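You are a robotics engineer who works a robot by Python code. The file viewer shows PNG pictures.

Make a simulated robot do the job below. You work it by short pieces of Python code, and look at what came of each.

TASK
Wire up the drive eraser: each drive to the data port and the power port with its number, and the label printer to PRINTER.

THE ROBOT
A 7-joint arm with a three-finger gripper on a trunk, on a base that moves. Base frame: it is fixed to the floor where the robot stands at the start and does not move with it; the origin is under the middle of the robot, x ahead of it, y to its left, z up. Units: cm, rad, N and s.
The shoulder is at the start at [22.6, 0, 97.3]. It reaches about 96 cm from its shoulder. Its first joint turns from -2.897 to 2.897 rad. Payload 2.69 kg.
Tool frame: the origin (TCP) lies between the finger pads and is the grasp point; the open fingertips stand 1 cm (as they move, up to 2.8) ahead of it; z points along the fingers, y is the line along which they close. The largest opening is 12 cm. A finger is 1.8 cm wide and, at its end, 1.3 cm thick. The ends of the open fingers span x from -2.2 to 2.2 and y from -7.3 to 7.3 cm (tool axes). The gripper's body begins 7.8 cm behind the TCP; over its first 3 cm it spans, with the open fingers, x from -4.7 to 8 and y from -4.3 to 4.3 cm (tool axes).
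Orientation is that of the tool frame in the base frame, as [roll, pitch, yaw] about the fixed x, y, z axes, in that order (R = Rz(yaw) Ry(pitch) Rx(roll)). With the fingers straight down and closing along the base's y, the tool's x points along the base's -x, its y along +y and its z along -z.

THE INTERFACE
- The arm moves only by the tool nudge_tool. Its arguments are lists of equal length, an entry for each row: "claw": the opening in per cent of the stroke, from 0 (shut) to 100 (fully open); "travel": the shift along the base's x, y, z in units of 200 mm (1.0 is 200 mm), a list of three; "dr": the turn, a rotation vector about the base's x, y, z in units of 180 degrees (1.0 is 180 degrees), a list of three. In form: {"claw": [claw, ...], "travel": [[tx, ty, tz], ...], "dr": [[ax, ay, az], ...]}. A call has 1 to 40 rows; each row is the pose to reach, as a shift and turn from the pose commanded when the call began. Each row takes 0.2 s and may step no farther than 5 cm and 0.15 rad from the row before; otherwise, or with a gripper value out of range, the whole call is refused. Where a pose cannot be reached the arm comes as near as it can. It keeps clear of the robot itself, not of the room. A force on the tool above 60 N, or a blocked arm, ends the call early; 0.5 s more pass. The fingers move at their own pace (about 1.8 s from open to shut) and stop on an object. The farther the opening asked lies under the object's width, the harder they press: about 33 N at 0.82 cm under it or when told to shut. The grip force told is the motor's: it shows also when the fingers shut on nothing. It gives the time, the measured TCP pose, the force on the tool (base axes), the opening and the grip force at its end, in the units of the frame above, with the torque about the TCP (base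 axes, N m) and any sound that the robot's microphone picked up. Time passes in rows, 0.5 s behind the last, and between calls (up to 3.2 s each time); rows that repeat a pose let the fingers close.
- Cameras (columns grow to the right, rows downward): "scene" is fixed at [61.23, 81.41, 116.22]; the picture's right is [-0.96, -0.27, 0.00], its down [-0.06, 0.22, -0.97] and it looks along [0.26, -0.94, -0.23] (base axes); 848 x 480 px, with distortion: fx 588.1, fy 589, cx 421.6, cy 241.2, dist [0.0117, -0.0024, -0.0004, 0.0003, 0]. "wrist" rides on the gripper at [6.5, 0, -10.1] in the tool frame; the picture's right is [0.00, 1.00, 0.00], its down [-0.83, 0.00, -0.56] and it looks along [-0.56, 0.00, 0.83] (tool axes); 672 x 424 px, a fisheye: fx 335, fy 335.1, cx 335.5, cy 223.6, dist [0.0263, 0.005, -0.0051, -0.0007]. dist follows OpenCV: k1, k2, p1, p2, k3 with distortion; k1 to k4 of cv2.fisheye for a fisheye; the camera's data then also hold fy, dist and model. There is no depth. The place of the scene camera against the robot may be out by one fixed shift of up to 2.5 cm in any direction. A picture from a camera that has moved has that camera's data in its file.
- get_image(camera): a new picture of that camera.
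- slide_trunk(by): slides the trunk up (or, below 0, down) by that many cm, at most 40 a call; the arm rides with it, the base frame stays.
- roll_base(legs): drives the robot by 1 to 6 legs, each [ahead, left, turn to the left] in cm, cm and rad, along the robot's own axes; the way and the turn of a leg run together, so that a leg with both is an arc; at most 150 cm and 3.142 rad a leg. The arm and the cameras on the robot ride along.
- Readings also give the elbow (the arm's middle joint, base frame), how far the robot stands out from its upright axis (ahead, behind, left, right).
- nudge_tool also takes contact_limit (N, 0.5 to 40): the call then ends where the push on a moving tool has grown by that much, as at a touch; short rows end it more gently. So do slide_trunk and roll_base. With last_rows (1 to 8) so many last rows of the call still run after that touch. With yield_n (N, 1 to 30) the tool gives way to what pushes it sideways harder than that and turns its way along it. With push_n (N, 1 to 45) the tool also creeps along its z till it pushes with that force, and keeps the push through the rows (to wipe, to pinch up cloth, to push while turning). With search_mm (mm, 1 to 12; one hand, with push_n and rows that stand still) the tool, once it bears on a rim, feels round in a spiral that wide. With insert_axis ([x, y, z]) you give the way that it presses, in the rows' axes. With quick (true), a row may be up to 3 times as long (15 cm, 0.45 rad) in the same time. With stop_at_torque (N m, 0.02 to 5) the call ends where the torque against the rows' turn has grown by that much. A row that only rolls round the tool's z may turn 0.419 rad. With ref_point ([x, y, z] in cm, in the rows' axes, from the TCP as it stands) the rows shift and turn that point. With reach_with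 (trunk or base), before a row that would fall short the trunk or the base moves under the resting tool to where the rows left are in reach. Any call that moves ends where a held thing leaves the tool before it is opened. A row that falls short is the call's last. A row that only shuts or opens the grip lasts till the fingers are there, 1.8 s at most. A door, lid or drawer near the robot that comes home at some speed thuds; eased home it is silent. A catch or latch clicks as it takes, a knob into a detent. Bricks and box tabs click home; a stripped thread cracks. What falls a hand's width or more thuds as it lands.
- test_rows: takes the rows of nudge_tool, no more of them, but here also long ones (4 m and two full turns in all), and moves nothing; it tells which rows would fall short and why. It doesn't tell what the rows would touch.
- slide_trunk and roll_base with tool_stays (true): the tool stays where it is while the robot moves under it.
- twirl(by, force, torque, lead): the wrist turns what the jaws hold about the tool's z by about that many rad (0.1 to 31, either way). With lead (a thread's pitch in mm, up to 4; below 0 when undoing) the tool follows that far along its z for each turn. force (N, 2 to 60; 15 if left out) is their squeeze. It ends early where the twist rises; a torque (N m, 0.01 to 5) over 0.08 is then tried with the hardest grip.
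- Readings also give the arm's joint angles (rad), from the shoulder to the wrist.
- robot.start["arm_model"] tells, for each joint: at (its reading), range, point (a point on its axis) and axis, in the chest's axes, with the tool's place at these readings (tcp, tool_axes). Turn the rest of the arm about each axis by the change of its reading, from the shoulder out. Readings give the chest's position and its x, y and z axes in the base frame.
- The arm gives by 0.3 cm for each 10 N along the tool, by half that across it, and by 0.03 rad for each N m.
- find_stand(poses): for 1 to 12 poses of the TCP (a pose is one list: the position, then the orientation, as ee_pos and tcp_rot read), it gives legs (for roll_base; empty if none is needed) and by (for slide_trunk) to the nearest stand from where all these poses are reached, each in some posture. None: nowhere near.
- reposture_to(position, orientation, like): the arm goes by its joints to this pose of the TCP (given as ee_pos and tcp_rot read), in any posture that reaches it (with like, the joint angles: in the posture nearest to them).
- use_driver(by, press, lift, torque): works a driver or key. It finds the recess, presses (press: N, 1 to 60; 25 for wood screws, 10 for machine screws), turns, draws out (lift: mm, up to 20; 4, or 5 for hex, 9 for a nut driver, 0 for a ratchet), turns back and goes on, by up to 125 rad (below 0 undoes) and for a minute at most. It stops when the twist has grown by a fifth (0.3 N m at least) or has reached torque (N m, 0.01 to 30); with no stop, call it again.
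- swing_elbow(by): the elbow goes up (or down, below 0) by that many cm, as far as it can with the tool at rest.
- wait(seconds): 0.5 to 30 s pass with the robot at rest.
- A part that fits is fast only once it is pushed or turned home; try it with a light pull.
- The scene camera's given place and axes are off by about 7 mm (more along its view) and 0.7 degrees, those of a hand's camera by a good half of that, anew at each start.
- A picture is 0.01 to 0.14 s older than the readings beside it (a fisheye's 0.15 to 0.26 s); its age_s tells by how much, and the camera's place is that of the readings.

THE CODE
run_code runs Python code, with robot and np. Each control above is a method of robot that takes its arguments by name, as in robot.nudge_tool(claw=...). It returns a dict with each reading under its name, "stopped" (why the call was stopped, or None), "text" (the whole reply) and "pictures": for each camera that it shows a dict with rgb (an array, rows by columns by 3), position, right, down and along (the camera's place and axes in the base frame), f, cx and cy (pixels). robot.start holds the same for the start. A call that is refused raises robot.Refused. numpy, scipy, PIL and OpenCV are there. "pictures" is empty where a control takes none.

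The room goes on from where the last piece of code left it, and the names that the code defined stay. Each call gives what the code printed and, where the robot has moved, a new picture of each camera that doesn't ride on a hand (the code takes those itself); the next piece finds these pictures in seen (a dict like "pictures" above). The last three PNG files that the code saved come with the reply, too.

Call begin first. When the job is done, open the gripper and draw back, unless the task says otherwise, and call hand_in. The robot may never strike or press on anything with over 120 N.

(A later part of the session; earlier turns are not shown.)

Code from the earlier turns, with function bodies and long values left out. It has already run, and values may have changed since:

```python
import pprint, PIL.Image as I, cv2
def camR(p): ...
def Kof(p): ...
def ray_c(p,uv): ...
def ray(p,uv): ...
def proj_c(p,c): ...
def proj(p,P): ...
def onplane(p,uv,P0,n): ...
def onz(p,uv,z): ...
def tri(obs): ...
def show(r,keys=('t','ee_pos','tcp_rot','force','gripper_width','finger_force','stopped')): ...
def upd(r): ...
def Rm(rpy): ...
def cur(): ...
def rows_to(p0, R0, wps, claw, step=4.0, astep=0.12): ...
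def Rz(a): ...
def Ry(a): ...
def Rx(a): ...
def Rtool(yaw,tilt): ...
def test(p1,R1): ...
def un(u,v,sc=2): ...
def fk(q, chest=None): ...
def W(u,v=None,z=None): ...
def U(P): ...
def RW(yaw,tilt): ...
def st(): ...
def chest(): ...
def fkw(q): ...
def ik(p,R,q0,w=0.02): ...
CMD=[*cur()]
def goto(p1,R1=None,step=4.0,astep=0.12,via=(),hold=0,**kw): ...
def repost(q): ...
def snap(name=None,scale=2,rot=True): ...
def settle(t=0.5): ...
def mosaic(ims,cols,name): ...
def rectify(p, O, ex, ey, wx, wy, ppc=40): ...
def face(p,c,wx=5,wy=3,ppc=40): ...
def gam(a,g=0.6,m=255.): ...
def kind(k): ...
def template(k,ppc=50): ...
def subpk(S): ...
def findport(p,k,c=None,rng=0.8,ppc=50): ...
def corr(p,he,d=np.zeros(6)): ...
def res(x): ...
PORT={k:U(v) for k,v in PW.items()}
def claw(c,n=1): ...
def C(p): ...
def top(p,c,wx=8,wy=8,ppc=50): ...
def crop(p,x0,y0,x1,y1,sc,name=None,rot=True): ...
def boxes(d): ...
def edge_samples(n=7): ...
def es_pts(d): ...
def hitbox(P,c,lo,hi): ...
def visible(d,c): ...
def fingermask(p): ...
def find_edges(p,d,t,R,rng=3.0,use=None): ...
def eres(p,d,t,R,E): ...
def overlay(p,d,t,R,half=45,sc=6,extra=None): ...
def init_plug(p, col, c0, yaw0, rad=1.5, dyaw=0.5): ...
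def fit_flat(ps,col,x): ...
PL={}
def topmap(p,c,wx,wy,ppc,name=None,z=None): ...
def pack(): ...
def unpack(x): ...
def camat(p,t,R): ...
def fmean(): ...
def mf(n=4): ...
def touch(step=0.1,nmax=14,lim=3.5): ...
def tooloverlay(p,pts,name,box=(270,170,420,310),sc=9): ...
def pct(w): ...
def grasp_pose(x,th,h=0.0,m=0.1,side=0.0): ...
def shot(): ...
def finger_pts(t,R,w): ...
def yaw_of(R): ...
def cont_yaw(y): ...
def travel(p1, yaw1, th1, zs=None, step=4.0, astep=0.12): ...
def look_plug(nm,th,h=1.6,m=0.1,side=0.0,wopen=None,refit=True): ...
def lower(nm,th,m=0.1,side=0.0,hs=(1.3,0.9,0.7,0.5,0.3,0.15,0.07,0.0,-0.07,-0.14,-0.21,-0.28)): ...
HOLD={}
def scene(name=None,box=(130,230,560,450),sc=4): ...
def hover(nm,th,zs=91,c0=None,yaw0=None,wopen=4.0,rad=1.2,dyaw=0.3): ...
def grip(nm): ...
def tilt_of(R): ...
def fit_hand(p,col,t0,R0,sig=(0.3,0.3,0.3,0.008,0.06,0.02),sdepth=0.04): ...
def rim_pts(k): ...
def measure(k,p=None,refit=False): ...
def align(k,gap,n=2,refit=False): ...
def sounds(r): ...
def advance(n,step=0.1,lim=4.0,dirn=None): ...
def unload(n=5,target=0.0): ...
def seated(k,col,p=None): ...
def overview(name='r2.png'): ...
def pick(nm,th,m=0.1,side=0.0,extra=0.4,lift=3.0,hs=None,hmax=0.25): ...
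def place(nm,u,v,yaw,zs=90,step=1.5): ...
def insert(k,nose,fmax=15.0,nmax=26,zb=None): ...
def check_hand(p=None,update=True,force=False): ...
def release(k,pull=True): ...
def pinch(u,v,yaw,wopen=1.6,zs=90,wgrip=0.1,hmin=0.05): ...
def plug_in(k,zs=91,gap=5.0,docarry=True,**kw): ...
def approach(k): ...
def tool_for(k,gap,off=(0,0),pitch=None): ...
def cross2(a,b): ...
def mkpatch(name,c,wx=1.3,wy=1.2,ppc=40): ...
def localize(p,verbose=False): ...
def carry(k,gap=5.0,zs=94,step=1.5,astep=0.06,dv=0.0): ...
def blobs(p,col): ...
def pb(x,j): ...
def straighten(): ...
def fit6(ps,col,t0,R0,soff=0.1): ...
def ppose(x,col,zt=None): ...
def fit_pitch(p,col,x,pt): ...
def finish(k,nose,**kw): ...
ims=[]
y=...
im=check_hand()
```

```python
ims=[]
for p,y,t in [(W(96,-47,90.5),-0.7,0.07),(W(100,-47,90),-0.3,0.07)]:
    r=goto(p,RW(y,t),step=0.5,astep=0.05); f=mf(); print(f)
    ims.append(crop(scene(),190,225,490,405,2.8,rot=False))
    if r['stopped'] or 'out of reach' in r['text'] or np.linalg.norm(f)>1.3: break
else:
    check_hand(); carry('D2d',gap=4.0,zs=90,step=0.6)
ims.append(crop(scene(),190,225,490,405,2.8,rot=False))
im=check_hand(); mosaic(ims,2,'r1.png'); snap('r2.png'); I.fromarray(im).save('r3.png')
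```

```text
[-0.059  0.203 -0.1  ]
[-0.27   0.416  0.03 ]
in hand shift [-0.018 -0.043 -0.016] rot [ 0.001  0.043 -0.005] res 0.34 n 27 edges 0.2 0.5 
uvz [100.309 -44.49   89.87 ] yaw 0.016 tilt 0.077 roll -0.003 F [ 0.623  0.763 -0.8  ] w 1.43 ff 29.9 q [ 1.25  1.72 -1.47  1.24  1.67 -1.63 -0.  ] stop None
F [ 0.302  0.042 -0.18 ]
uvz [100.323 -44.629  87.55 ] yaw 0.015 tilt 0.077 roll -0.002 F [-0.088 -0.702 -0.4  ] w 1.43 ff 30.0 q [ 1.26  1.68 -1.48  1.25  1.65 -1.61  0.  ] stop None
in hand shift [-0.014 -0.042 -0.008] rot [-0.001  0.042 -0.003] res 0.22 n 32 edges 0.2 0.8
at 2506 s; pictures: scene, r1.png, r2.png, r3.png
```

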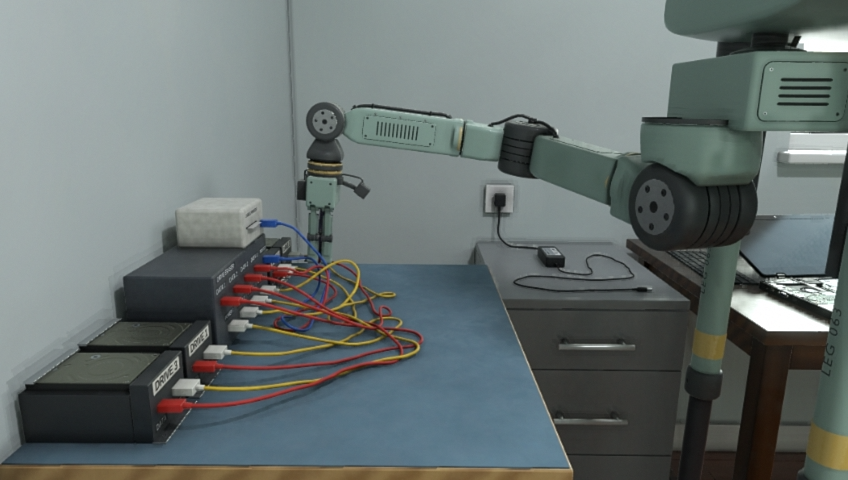

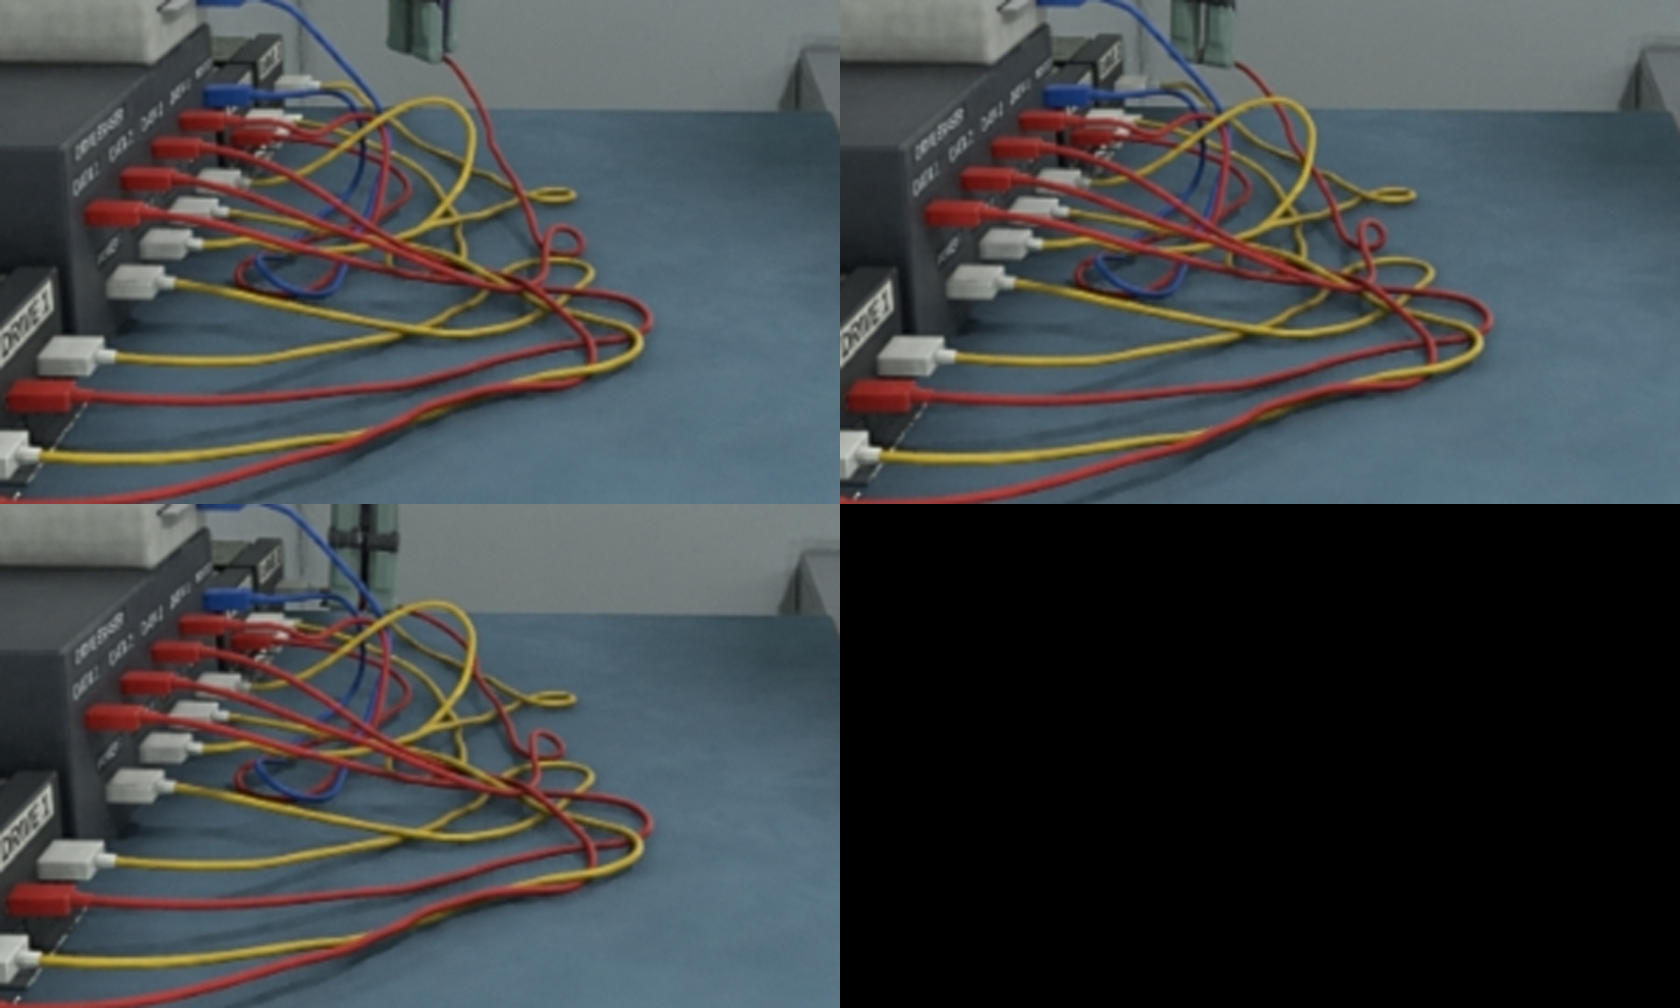

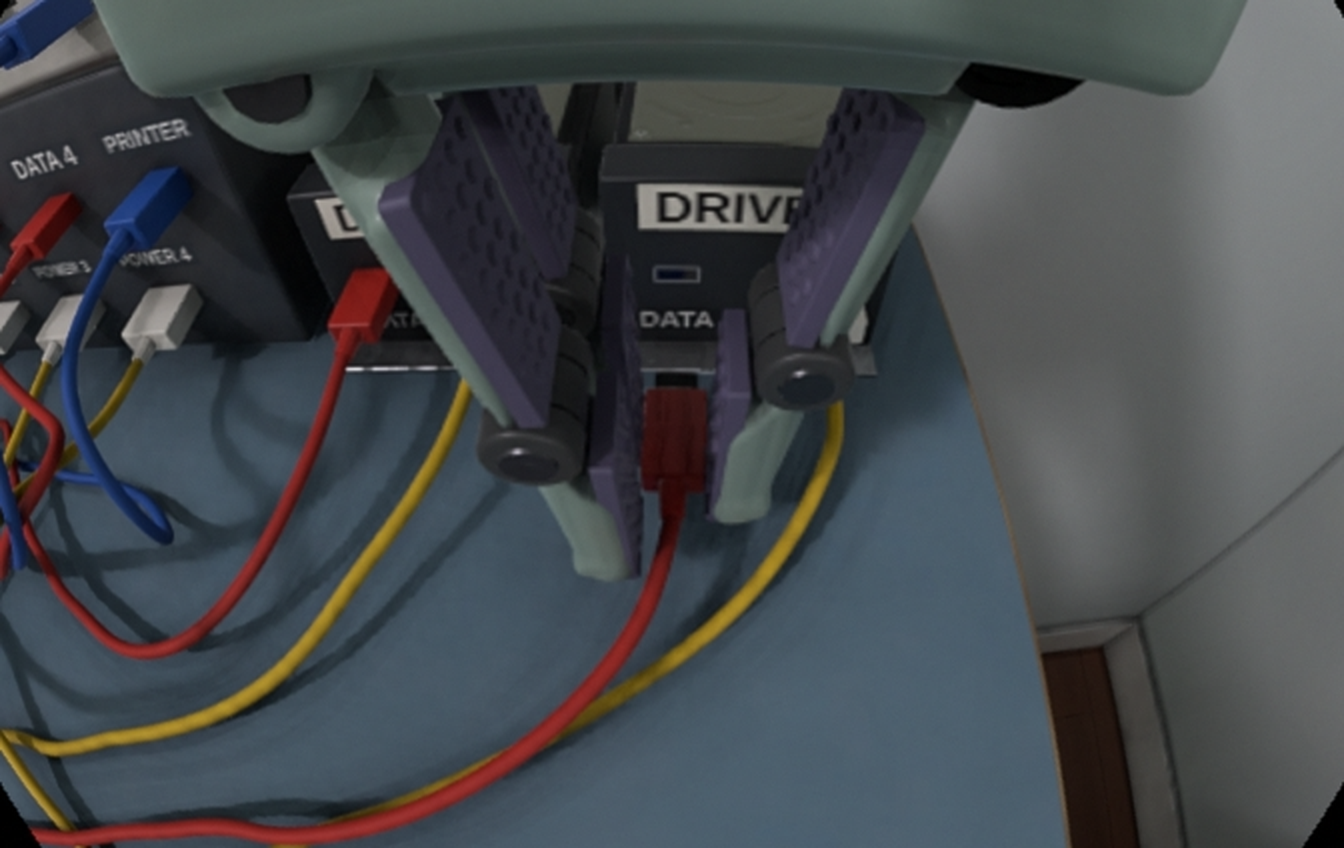

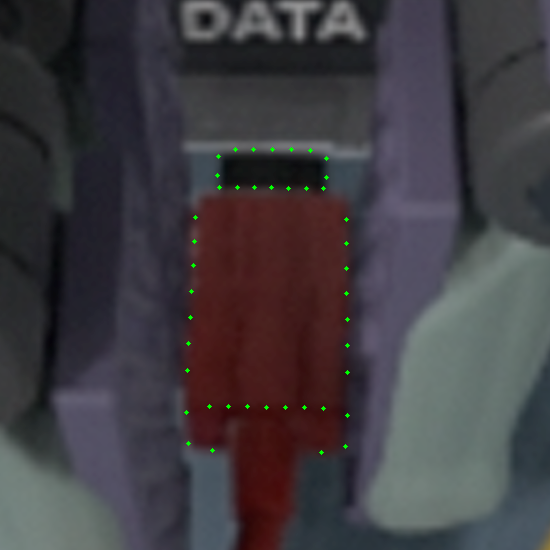

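```python
HOLD['t0']=HOLD['t0']+HOLD['R0']@[-0.025,0,0]; HOLD.pop('ref',None); check_hand(); print(HOLD['ref'])
ok=plug_in('D2d',docarry=False); print(ok)
```

```text
in hand shift [-0.003 -0.044  0.007] rot [-0.001  0.057 -0.003] res 0.17 n 28 edges 0.0 0.0 
(np.float64(0.5559270667231431), np.float64(0.7881663277019868))
in hand shift [-0.    -0.043  0.003] rot [ 0.001  0.062 -0.011] res 0.20 n 28 edges 0.0 -0.2 
in hand shift [-0.018 -0.075  0.001] rot [ 0.     0.073 -0.015] res 0.32 n 24 edges 0.0 -0.2 
  loc D2d tEpr tD4d tD2d d [-0.044 -0.107 -0.047] res 0.9
  nose-port [-1.426  0.058 -0.038] ang [-0.001 -0.003 -0.001] tool-cmd [ 0.167  0.064 -0.047]
  loc D2d tEpr tD4d tD2d d [-0.115  0.011  0.033] res 1.3
  nose-port [-0.989 -0.034 -0.031] ang [ 0.    -0.002  0.001] tool-cmd [ 0.173  0.027 -0.086]
  loc tEpr tD4d tD2d d [-0.066 -0.036  0.008] res 1.1
  nose-port [-0.251  0.059  0.03 ] ang [ 0.    -0.002 -0.001] tool-cmd [ 0.266  0.087 -0.063]
  loc tEpr tD4d tD2d d [-0.057 -0.004 -0.089] res 1.0
  nose-port [-0.156 -0.05   0.042] ang [-0.001 -0.002 -0.   ] tool-cmd [ 0.306  0.04  -0.027]
-0.12:(-0.0 0.4 -0.1) -0.02:(-0.7 0.2 0.1) -0.02:(-0.6 0.1 0.1) 0.01:(-1.6 -0.0 -0.0) 0.06:(-2.1 -0.1 0.1) 0.19:(-3.1 0.5 -0.2) 0.32:(-5.7 0.9 -0.2) 0.33:(-6.7 0.8 -0.1) 0.37:(-8.7 1.5 0.1) 0.37:(-9.0 1.7 0.0) 0.45:(-9.3 1.2 -0.3) 0.50:(-10.5 0.6 -0.3) 0.53:(-12.3 2.4 -0.3) 0.75:(-9.3 2.1 -0.3)['heard: snap'] 0.77:(-9.3 0.5 0.0) 0.83:(-10.3 0.1 -0.1) 0.84:(-12.0 0.6 0.1)
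SNAP
  loc tEpr tD4d tD2d d [-0.077 -0.014 -0.03 ] res 1.2
  nose-port [ 0.776 -0.004 -0.076] ang [ 0.001  0.015 -0.   ] tool-cmd [-0.081 -0.109 -0.007]
unloaded [-0.273 -1.377  0.2  ]
pull [ 2.735 -0.955 -0.09 ] moved -0.01 []
re-pressed [-10.913   1.832   0.35 ] unloaded [-0.712 -0.179 -0.35 ]
uvz [103.08  -44.252  90.69 ] yaw 0.022 tilt 0.070 roll -0.001 F [-0.86  -0.491  0.7  ] w 1.88 ff 0.1 q [ 1.15  1.74 -1.48  1.09  1.68 -1.65 -0.06] stop None
  loc tEpr tD4d tD2d d [-0.206 -0.048  0.052] res 0.8
D2d body front vs face (u,v) [0.007 0.031] n 26
True
at 2564 s; pictures: scene, r1.png
```

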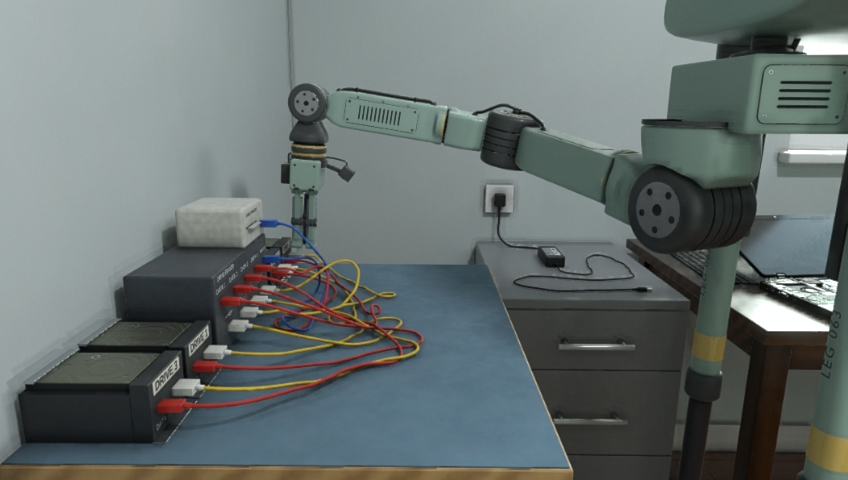

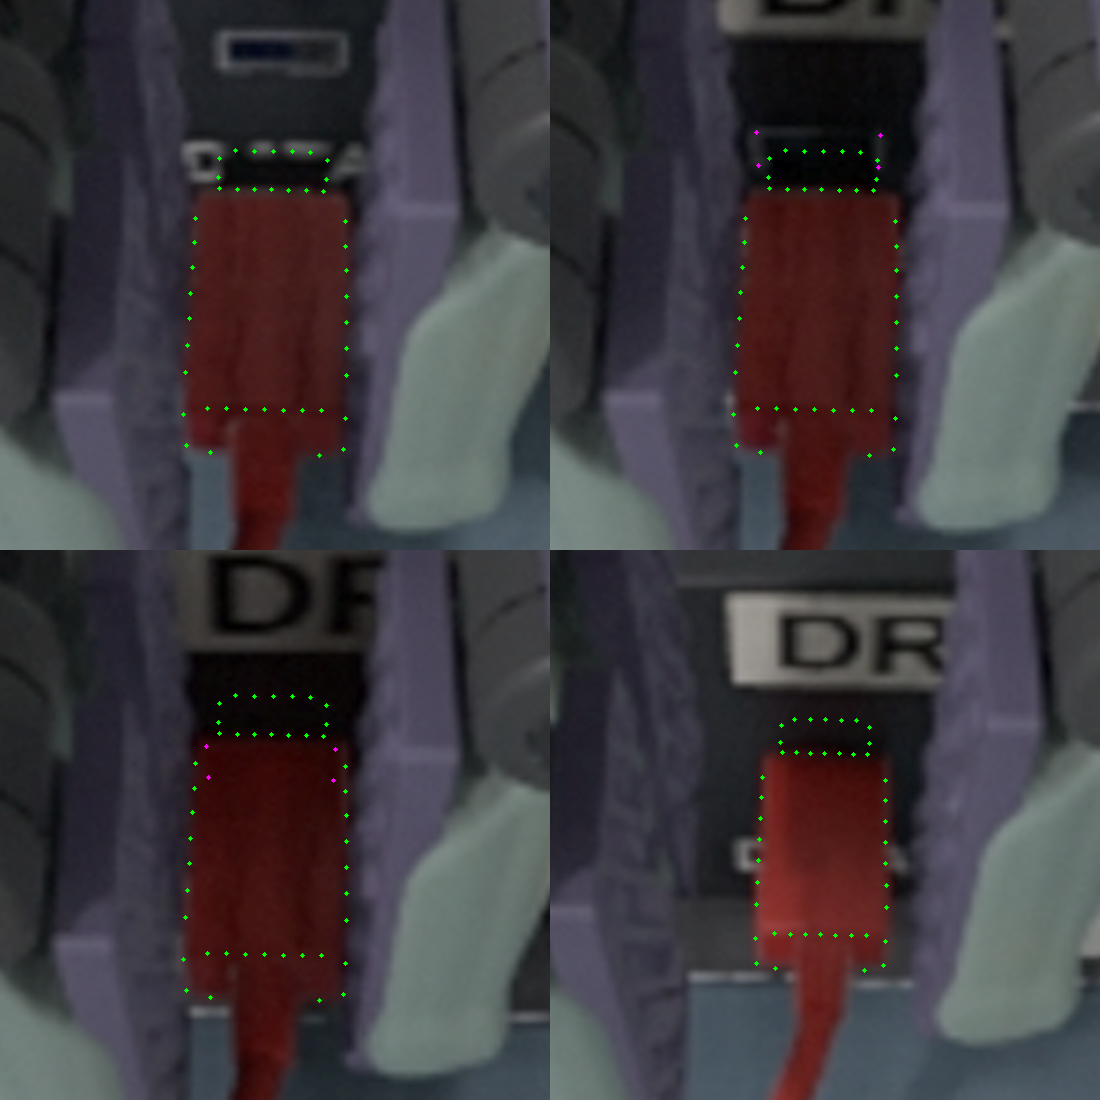

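```python
goto(CMD[0]+W(-4,0,3),step=1.5); travel(W(93,-44,100),0,0.1,zs=100); claw(100)
views={}; ims=[]
for v in (-42,-26,-13,4):
    travel(W(93,v,99),0,0.1,zs=100); p=shot(); views[v]=p
    ims.append(crop(p,60,30,612,400,1.6))
mosaic(ims,2,'r1.png'); st()
```

```text
uvz [93.27   3.794 98.92 ] yaw 0.001 tilt 0.105 roll 0.003 F [-0.035  0.632  0.8  ] w 11.98 ff 0.1 q [ 0.72  1.92 -1.3   1.85  1.88 -1.68  1.21] stop None
at 2579 s; pictures: scene, r1.png
```

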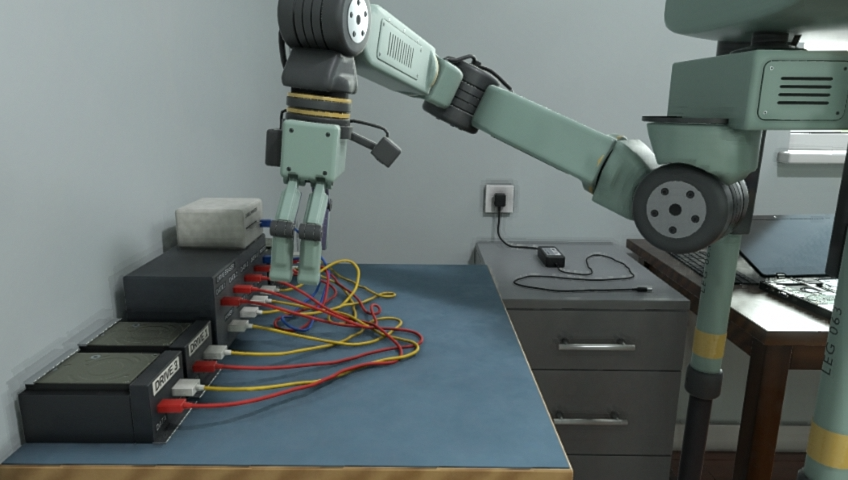

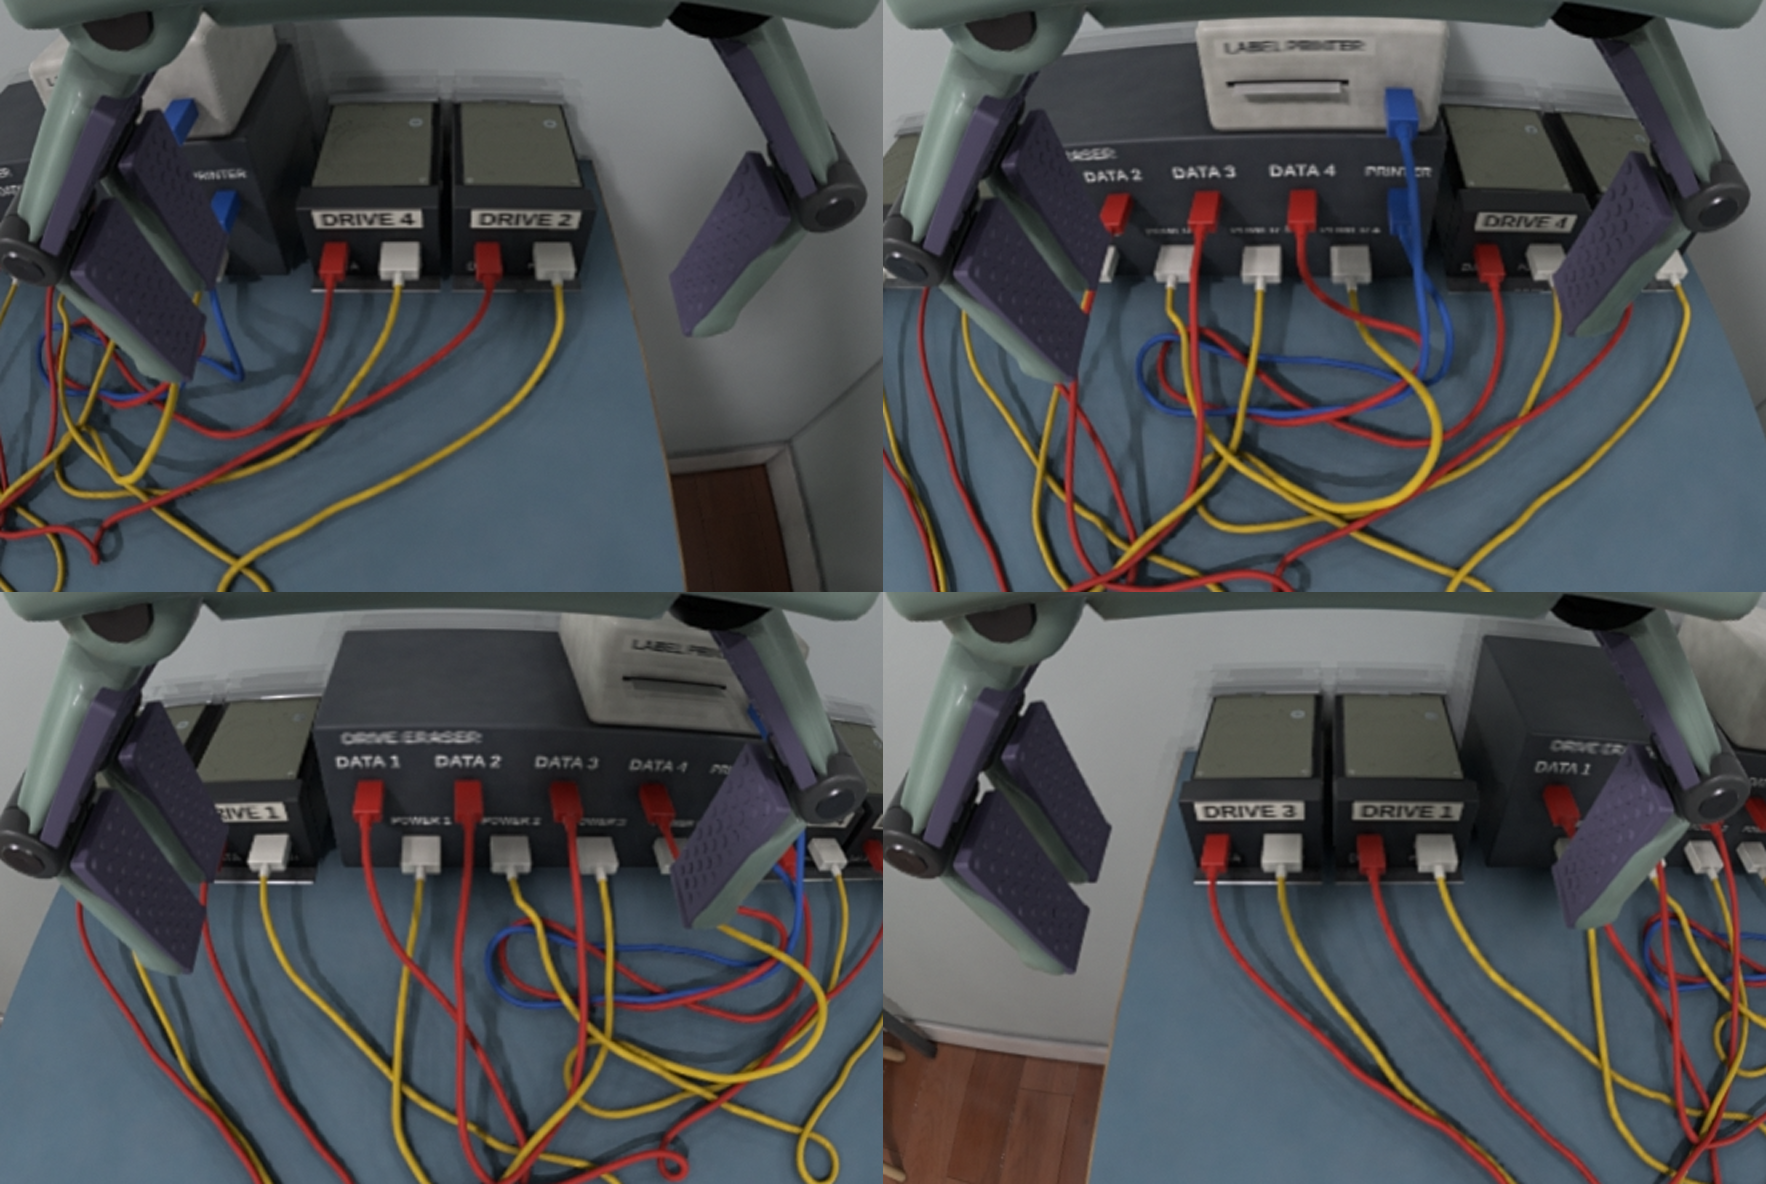

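```python
import io,contextlib
cols={k:('b' if k in('Epr','Pr') else 'r' if (k.startswith('Ed') or k.endswith('d')) else 'w') for k in PORT}
ims=[]
for k in PORT:
    v=min(views,key=lambda v:abs(v-PORT[k][1]))
    buf=io.StringIO()
    try:
        with contextlib.redirect_stdout(buf): im=seated(k,cols[k],views[v])
        print(buf.getvalue().strip().split('\n')[-1]); im=cv2.resize(np.ascontiguousarray(im[125:425,125:425]),(290,290)); cv2.putText(im,k,(5,22),0,0.7,(255,255,0),2); ims.append(im)
    except Exception as e: print(k,'err',e)
mosaic(ims,6,'r1.png')
travel(W(90,-19,101),0,-0.05,zs=102); p=shot(); crop(p,40,40,632,424,2.9,'r2.png'); st()
```

```text
D3d body front vs face (u,v) [ 0.061 -0.042] n 42
D3p body front vs face (u,v) [ 0.012 -0.131] n 45
D1d body front vs face (u,v) [ 0.057 -0.056] n 38
D1p body front vs face (u,v) [ 0.086 -0.091] n 35
Ed1 body front vs face (u,v) [ 0.068 -0.005] n 42
Ed2 body front vs face (u,v) [0.151 0.002] n 37
Ed3 body front vs face (u,v) [ 0.098 -0.021] n 29
Ed4 body front vs face (u,v) [ 0.13  -0.081] n 43
Epr body front vs face (u,v) [ 0.184 -0.011] n 23
Ep1 body front vs face (u,v) [ 0.086 -0.052] n 44
Ep2 body front vs face (u,v) [0.13  0.012] n 41
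Ep3 body front vs face (u,v) [ 0.031 -0.099] n 44
Ep4 body front vs face (u,v) [ 0.064 -0.039] n 42
D4d body front vs face (u,v) [ 0.087 -0.183] n 37
D4p body front vs face (u,v) [ 0.044 -0.21 ] n 45
D2d body front vs face (u,v) [ 0.085 -0.117] n 40
D2p body front vs face (u,v) [ 0.069 -0.168] n 36
Pr body front vs face (u,v) [ 0.08 -0.03] n 40
uvz [ 90.436 -19.13  100.94 ] yaw -0.000 tilt -0.046 roll -0.001 F [ 0.482 -0.132 -0.2  ] w 11.98 ff 0.1 q [ 1.22  1.88 -1.23  1.82  2.   -1.85  0.72] stop None
at 2582 s; pictures: scene, r1.png, r2.png
```

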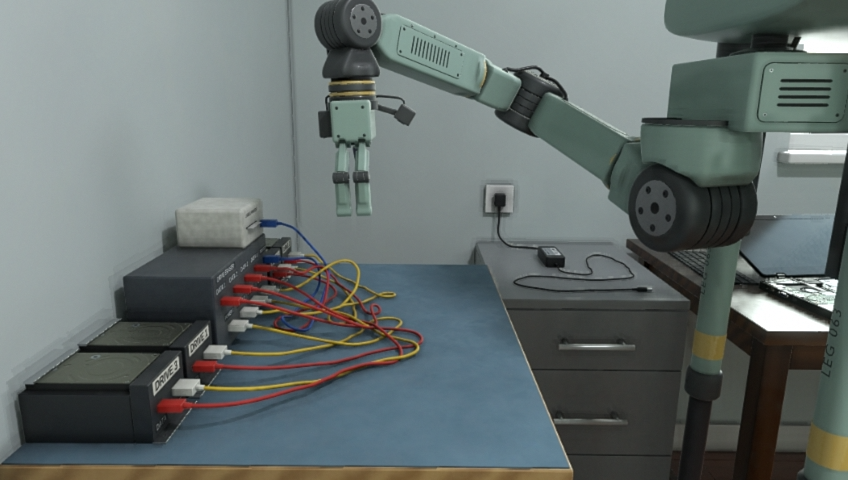

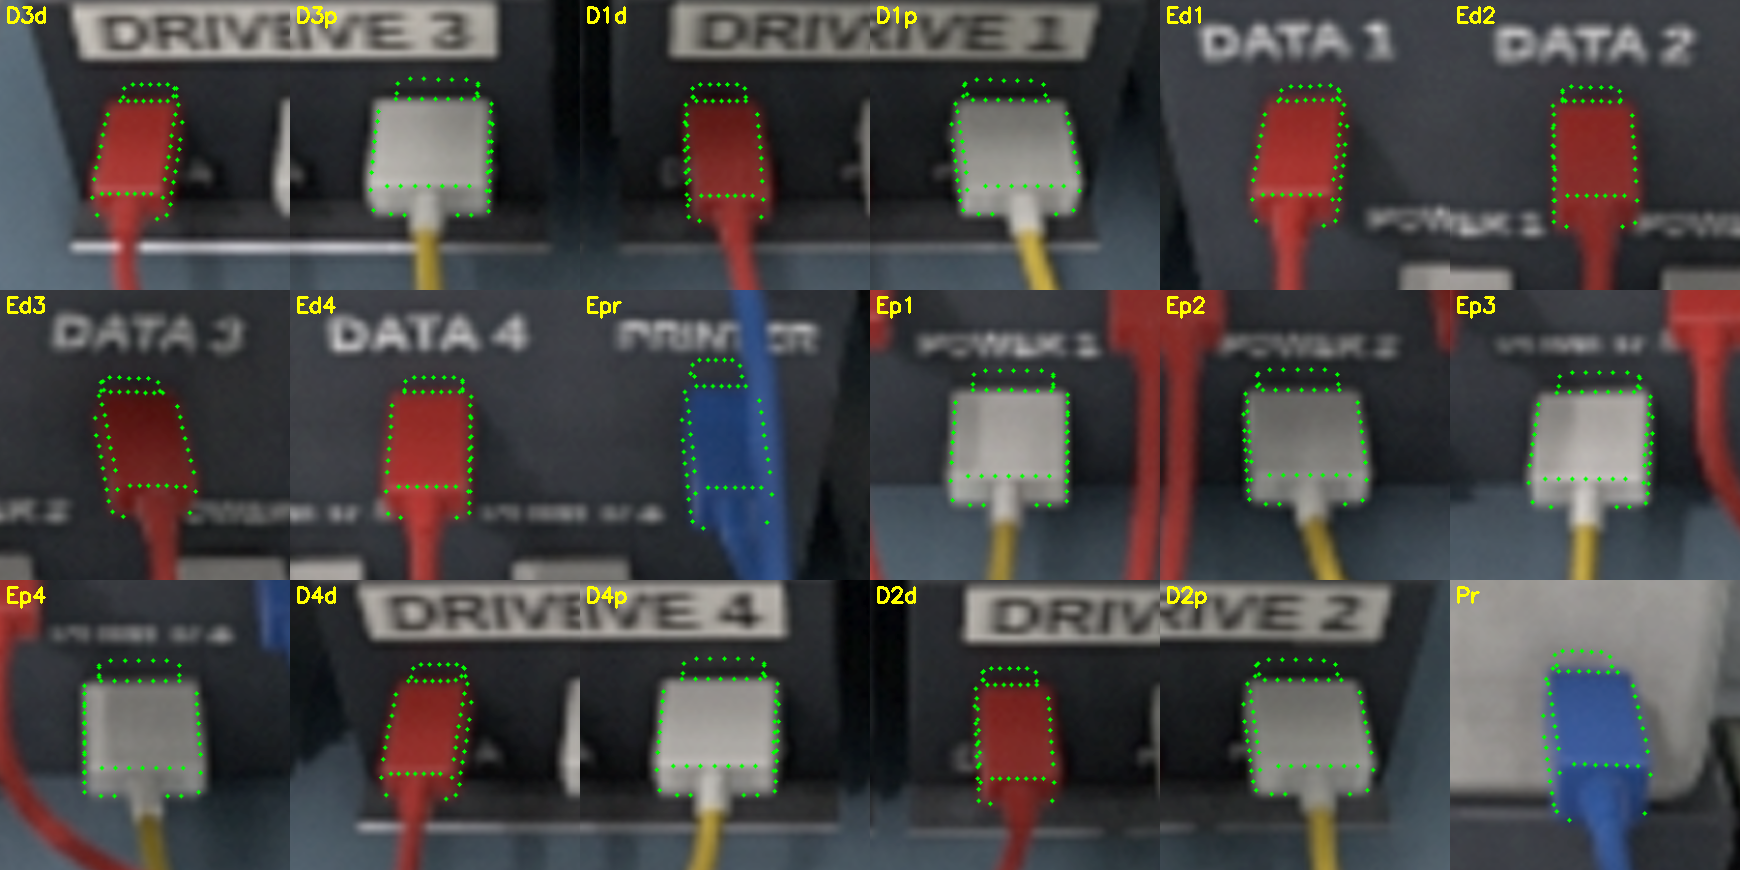

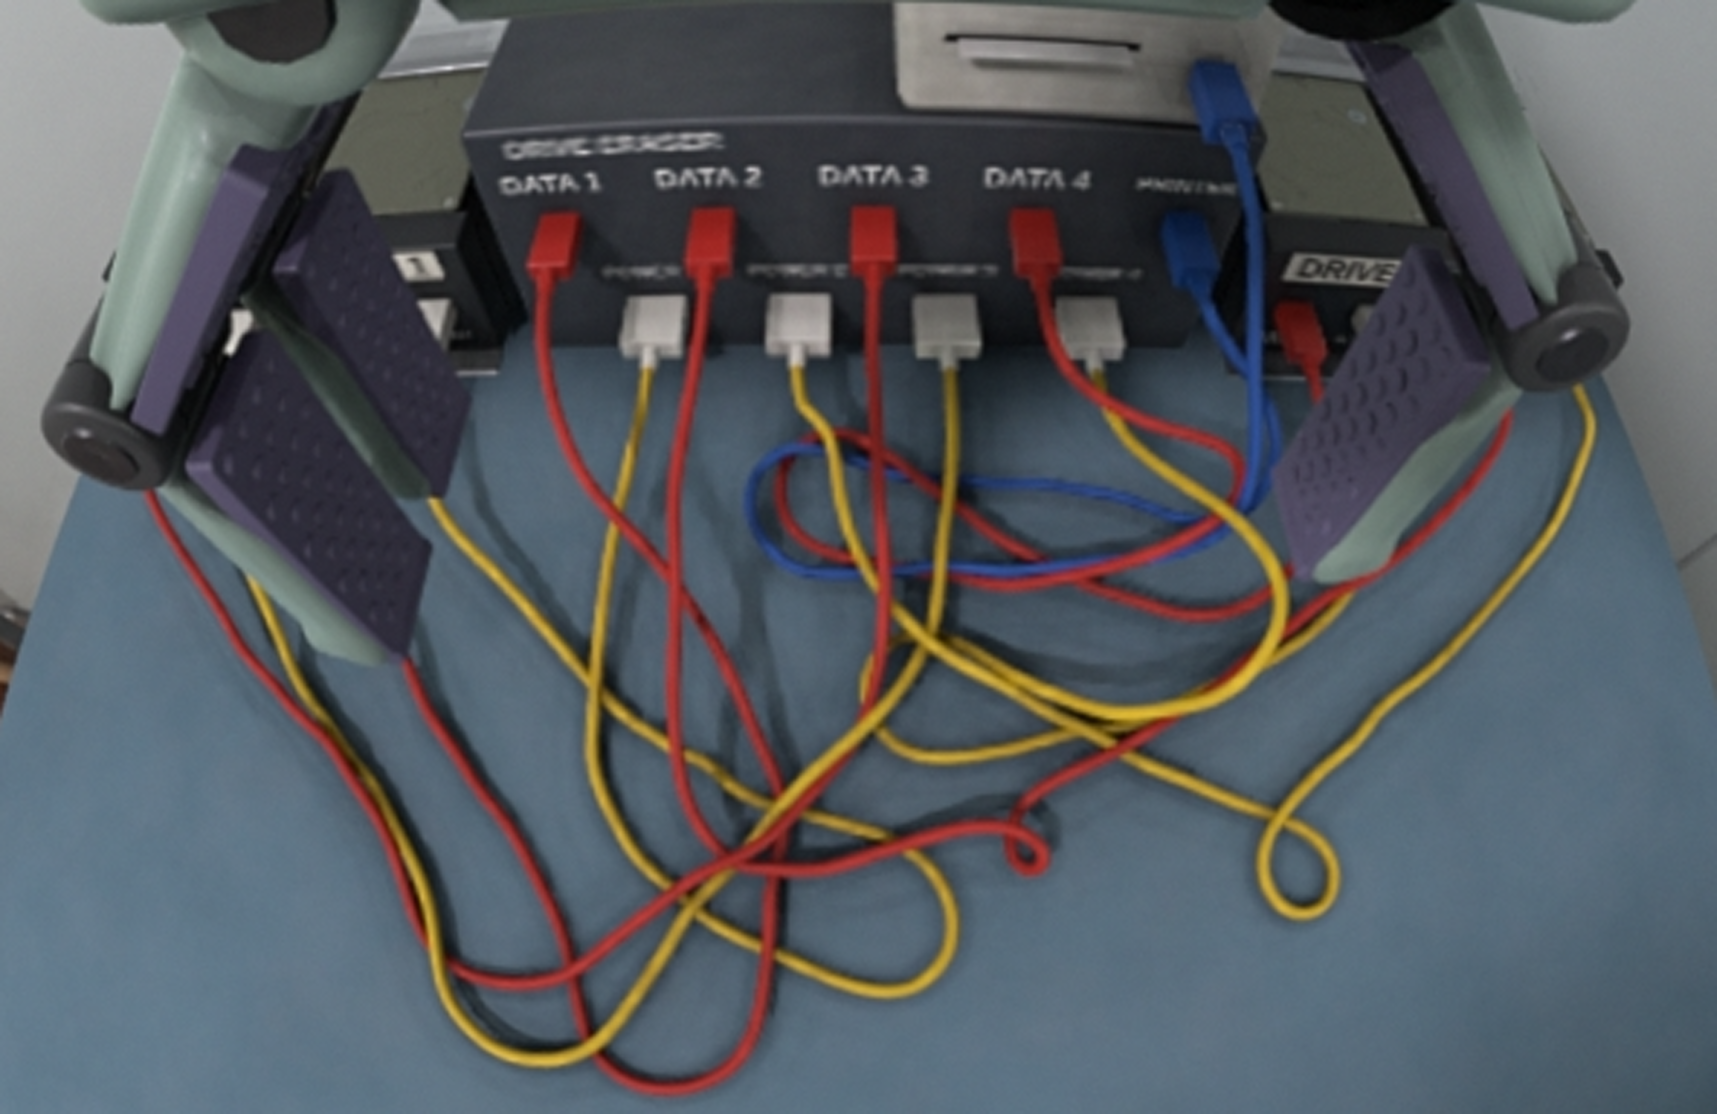

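```python
travel(W(76,-22,106),0,0.0,zs=106); claw(100); r=upd(robot.wait(seconds=3)); st(); print(r['text'][-300:])
now=scene()['rgb']; old=robot.start['pictures']['scene']['rgb']
I.fromarray(np.vstack([cv2.resize(a[150:480,0:700],None,fx=2.2,fy=2.2,interpolation=cv2.INTER_CUBIC) for a in (old,now)])).save('r1.png')
```

```text
uvz [ 76.464 -21.967 105.98 ] yaw 0.002 tilt 0.002 roll 0.003 F [-0.325 -0.43   0.2  ] w 11.98 ff 0.1 q [ 1.62  1.9  -0.93  2.12  2.22 -1.89  0.73] stop None
 -1.888, 0.731]
elbow: [59.25, -27.99, 116.48]
trunk travel left (down, up): [-60.2, 1.1]
robot x, y, heading: [26.56, -2.43, 0.282]
stands out: [56.0, 30.6, 30.6, 41.1]
chest position: [38.94, 1.34, 102.46]
chest axes: [[0.9615, 0.2749, 0.0], [-0.2749, 0.9615, 0.0], [0.0, 0.0, 1.0]]
stops so far: 1
at 2588 s; pictures: scene, r1.png
```

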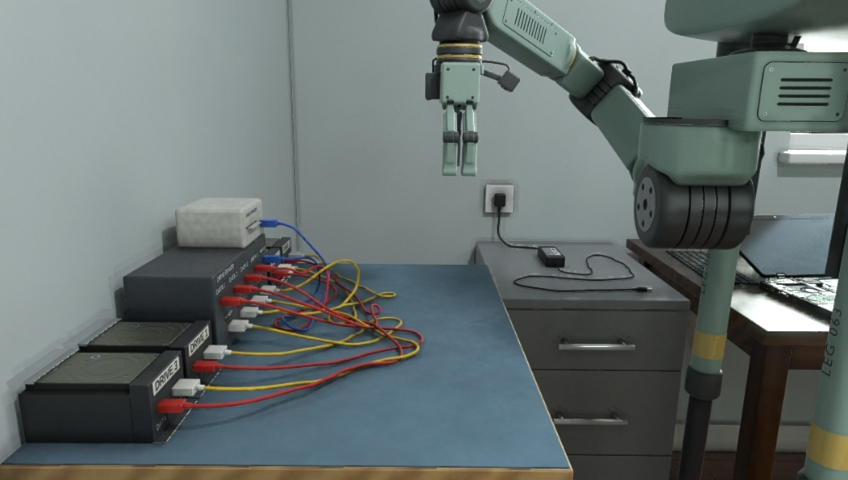

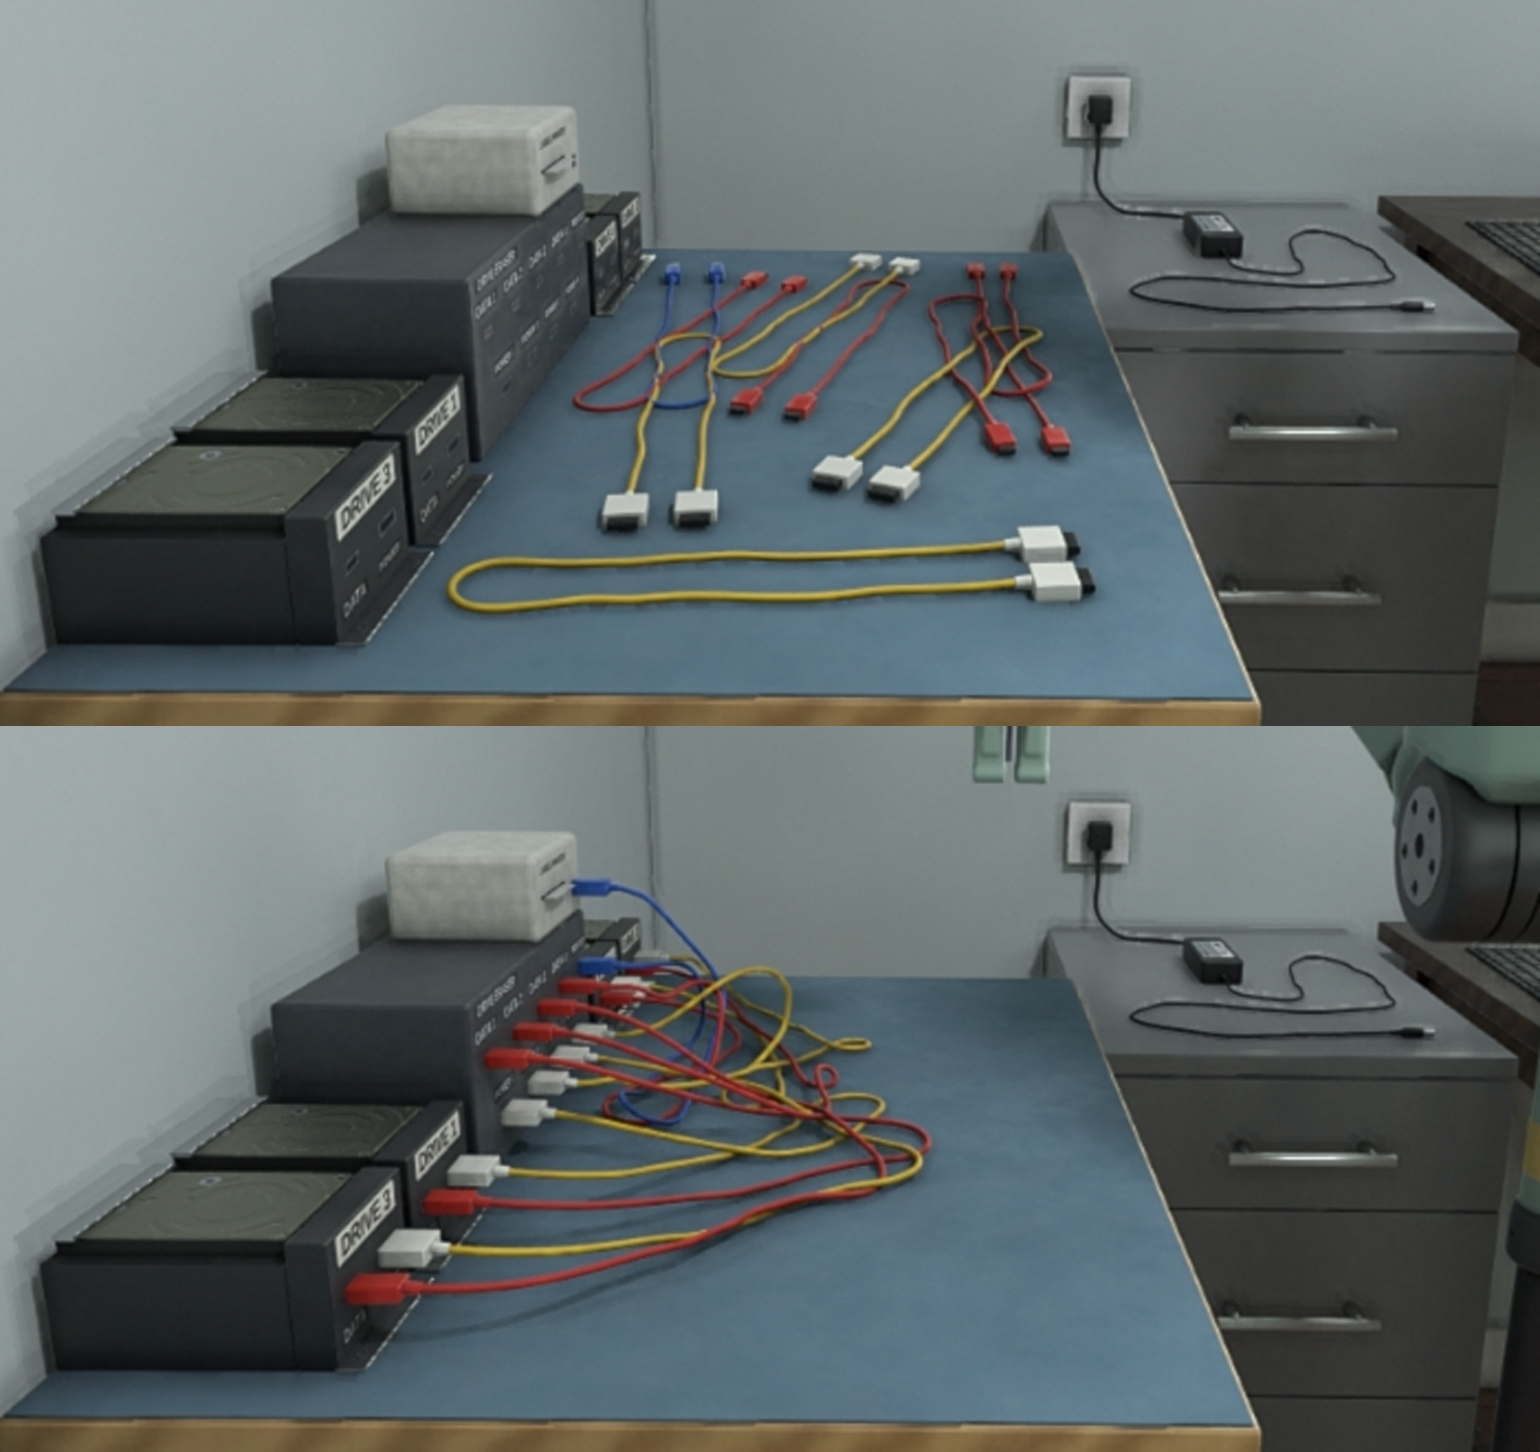

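Request:
hand_in()

```text
Handed in.
```

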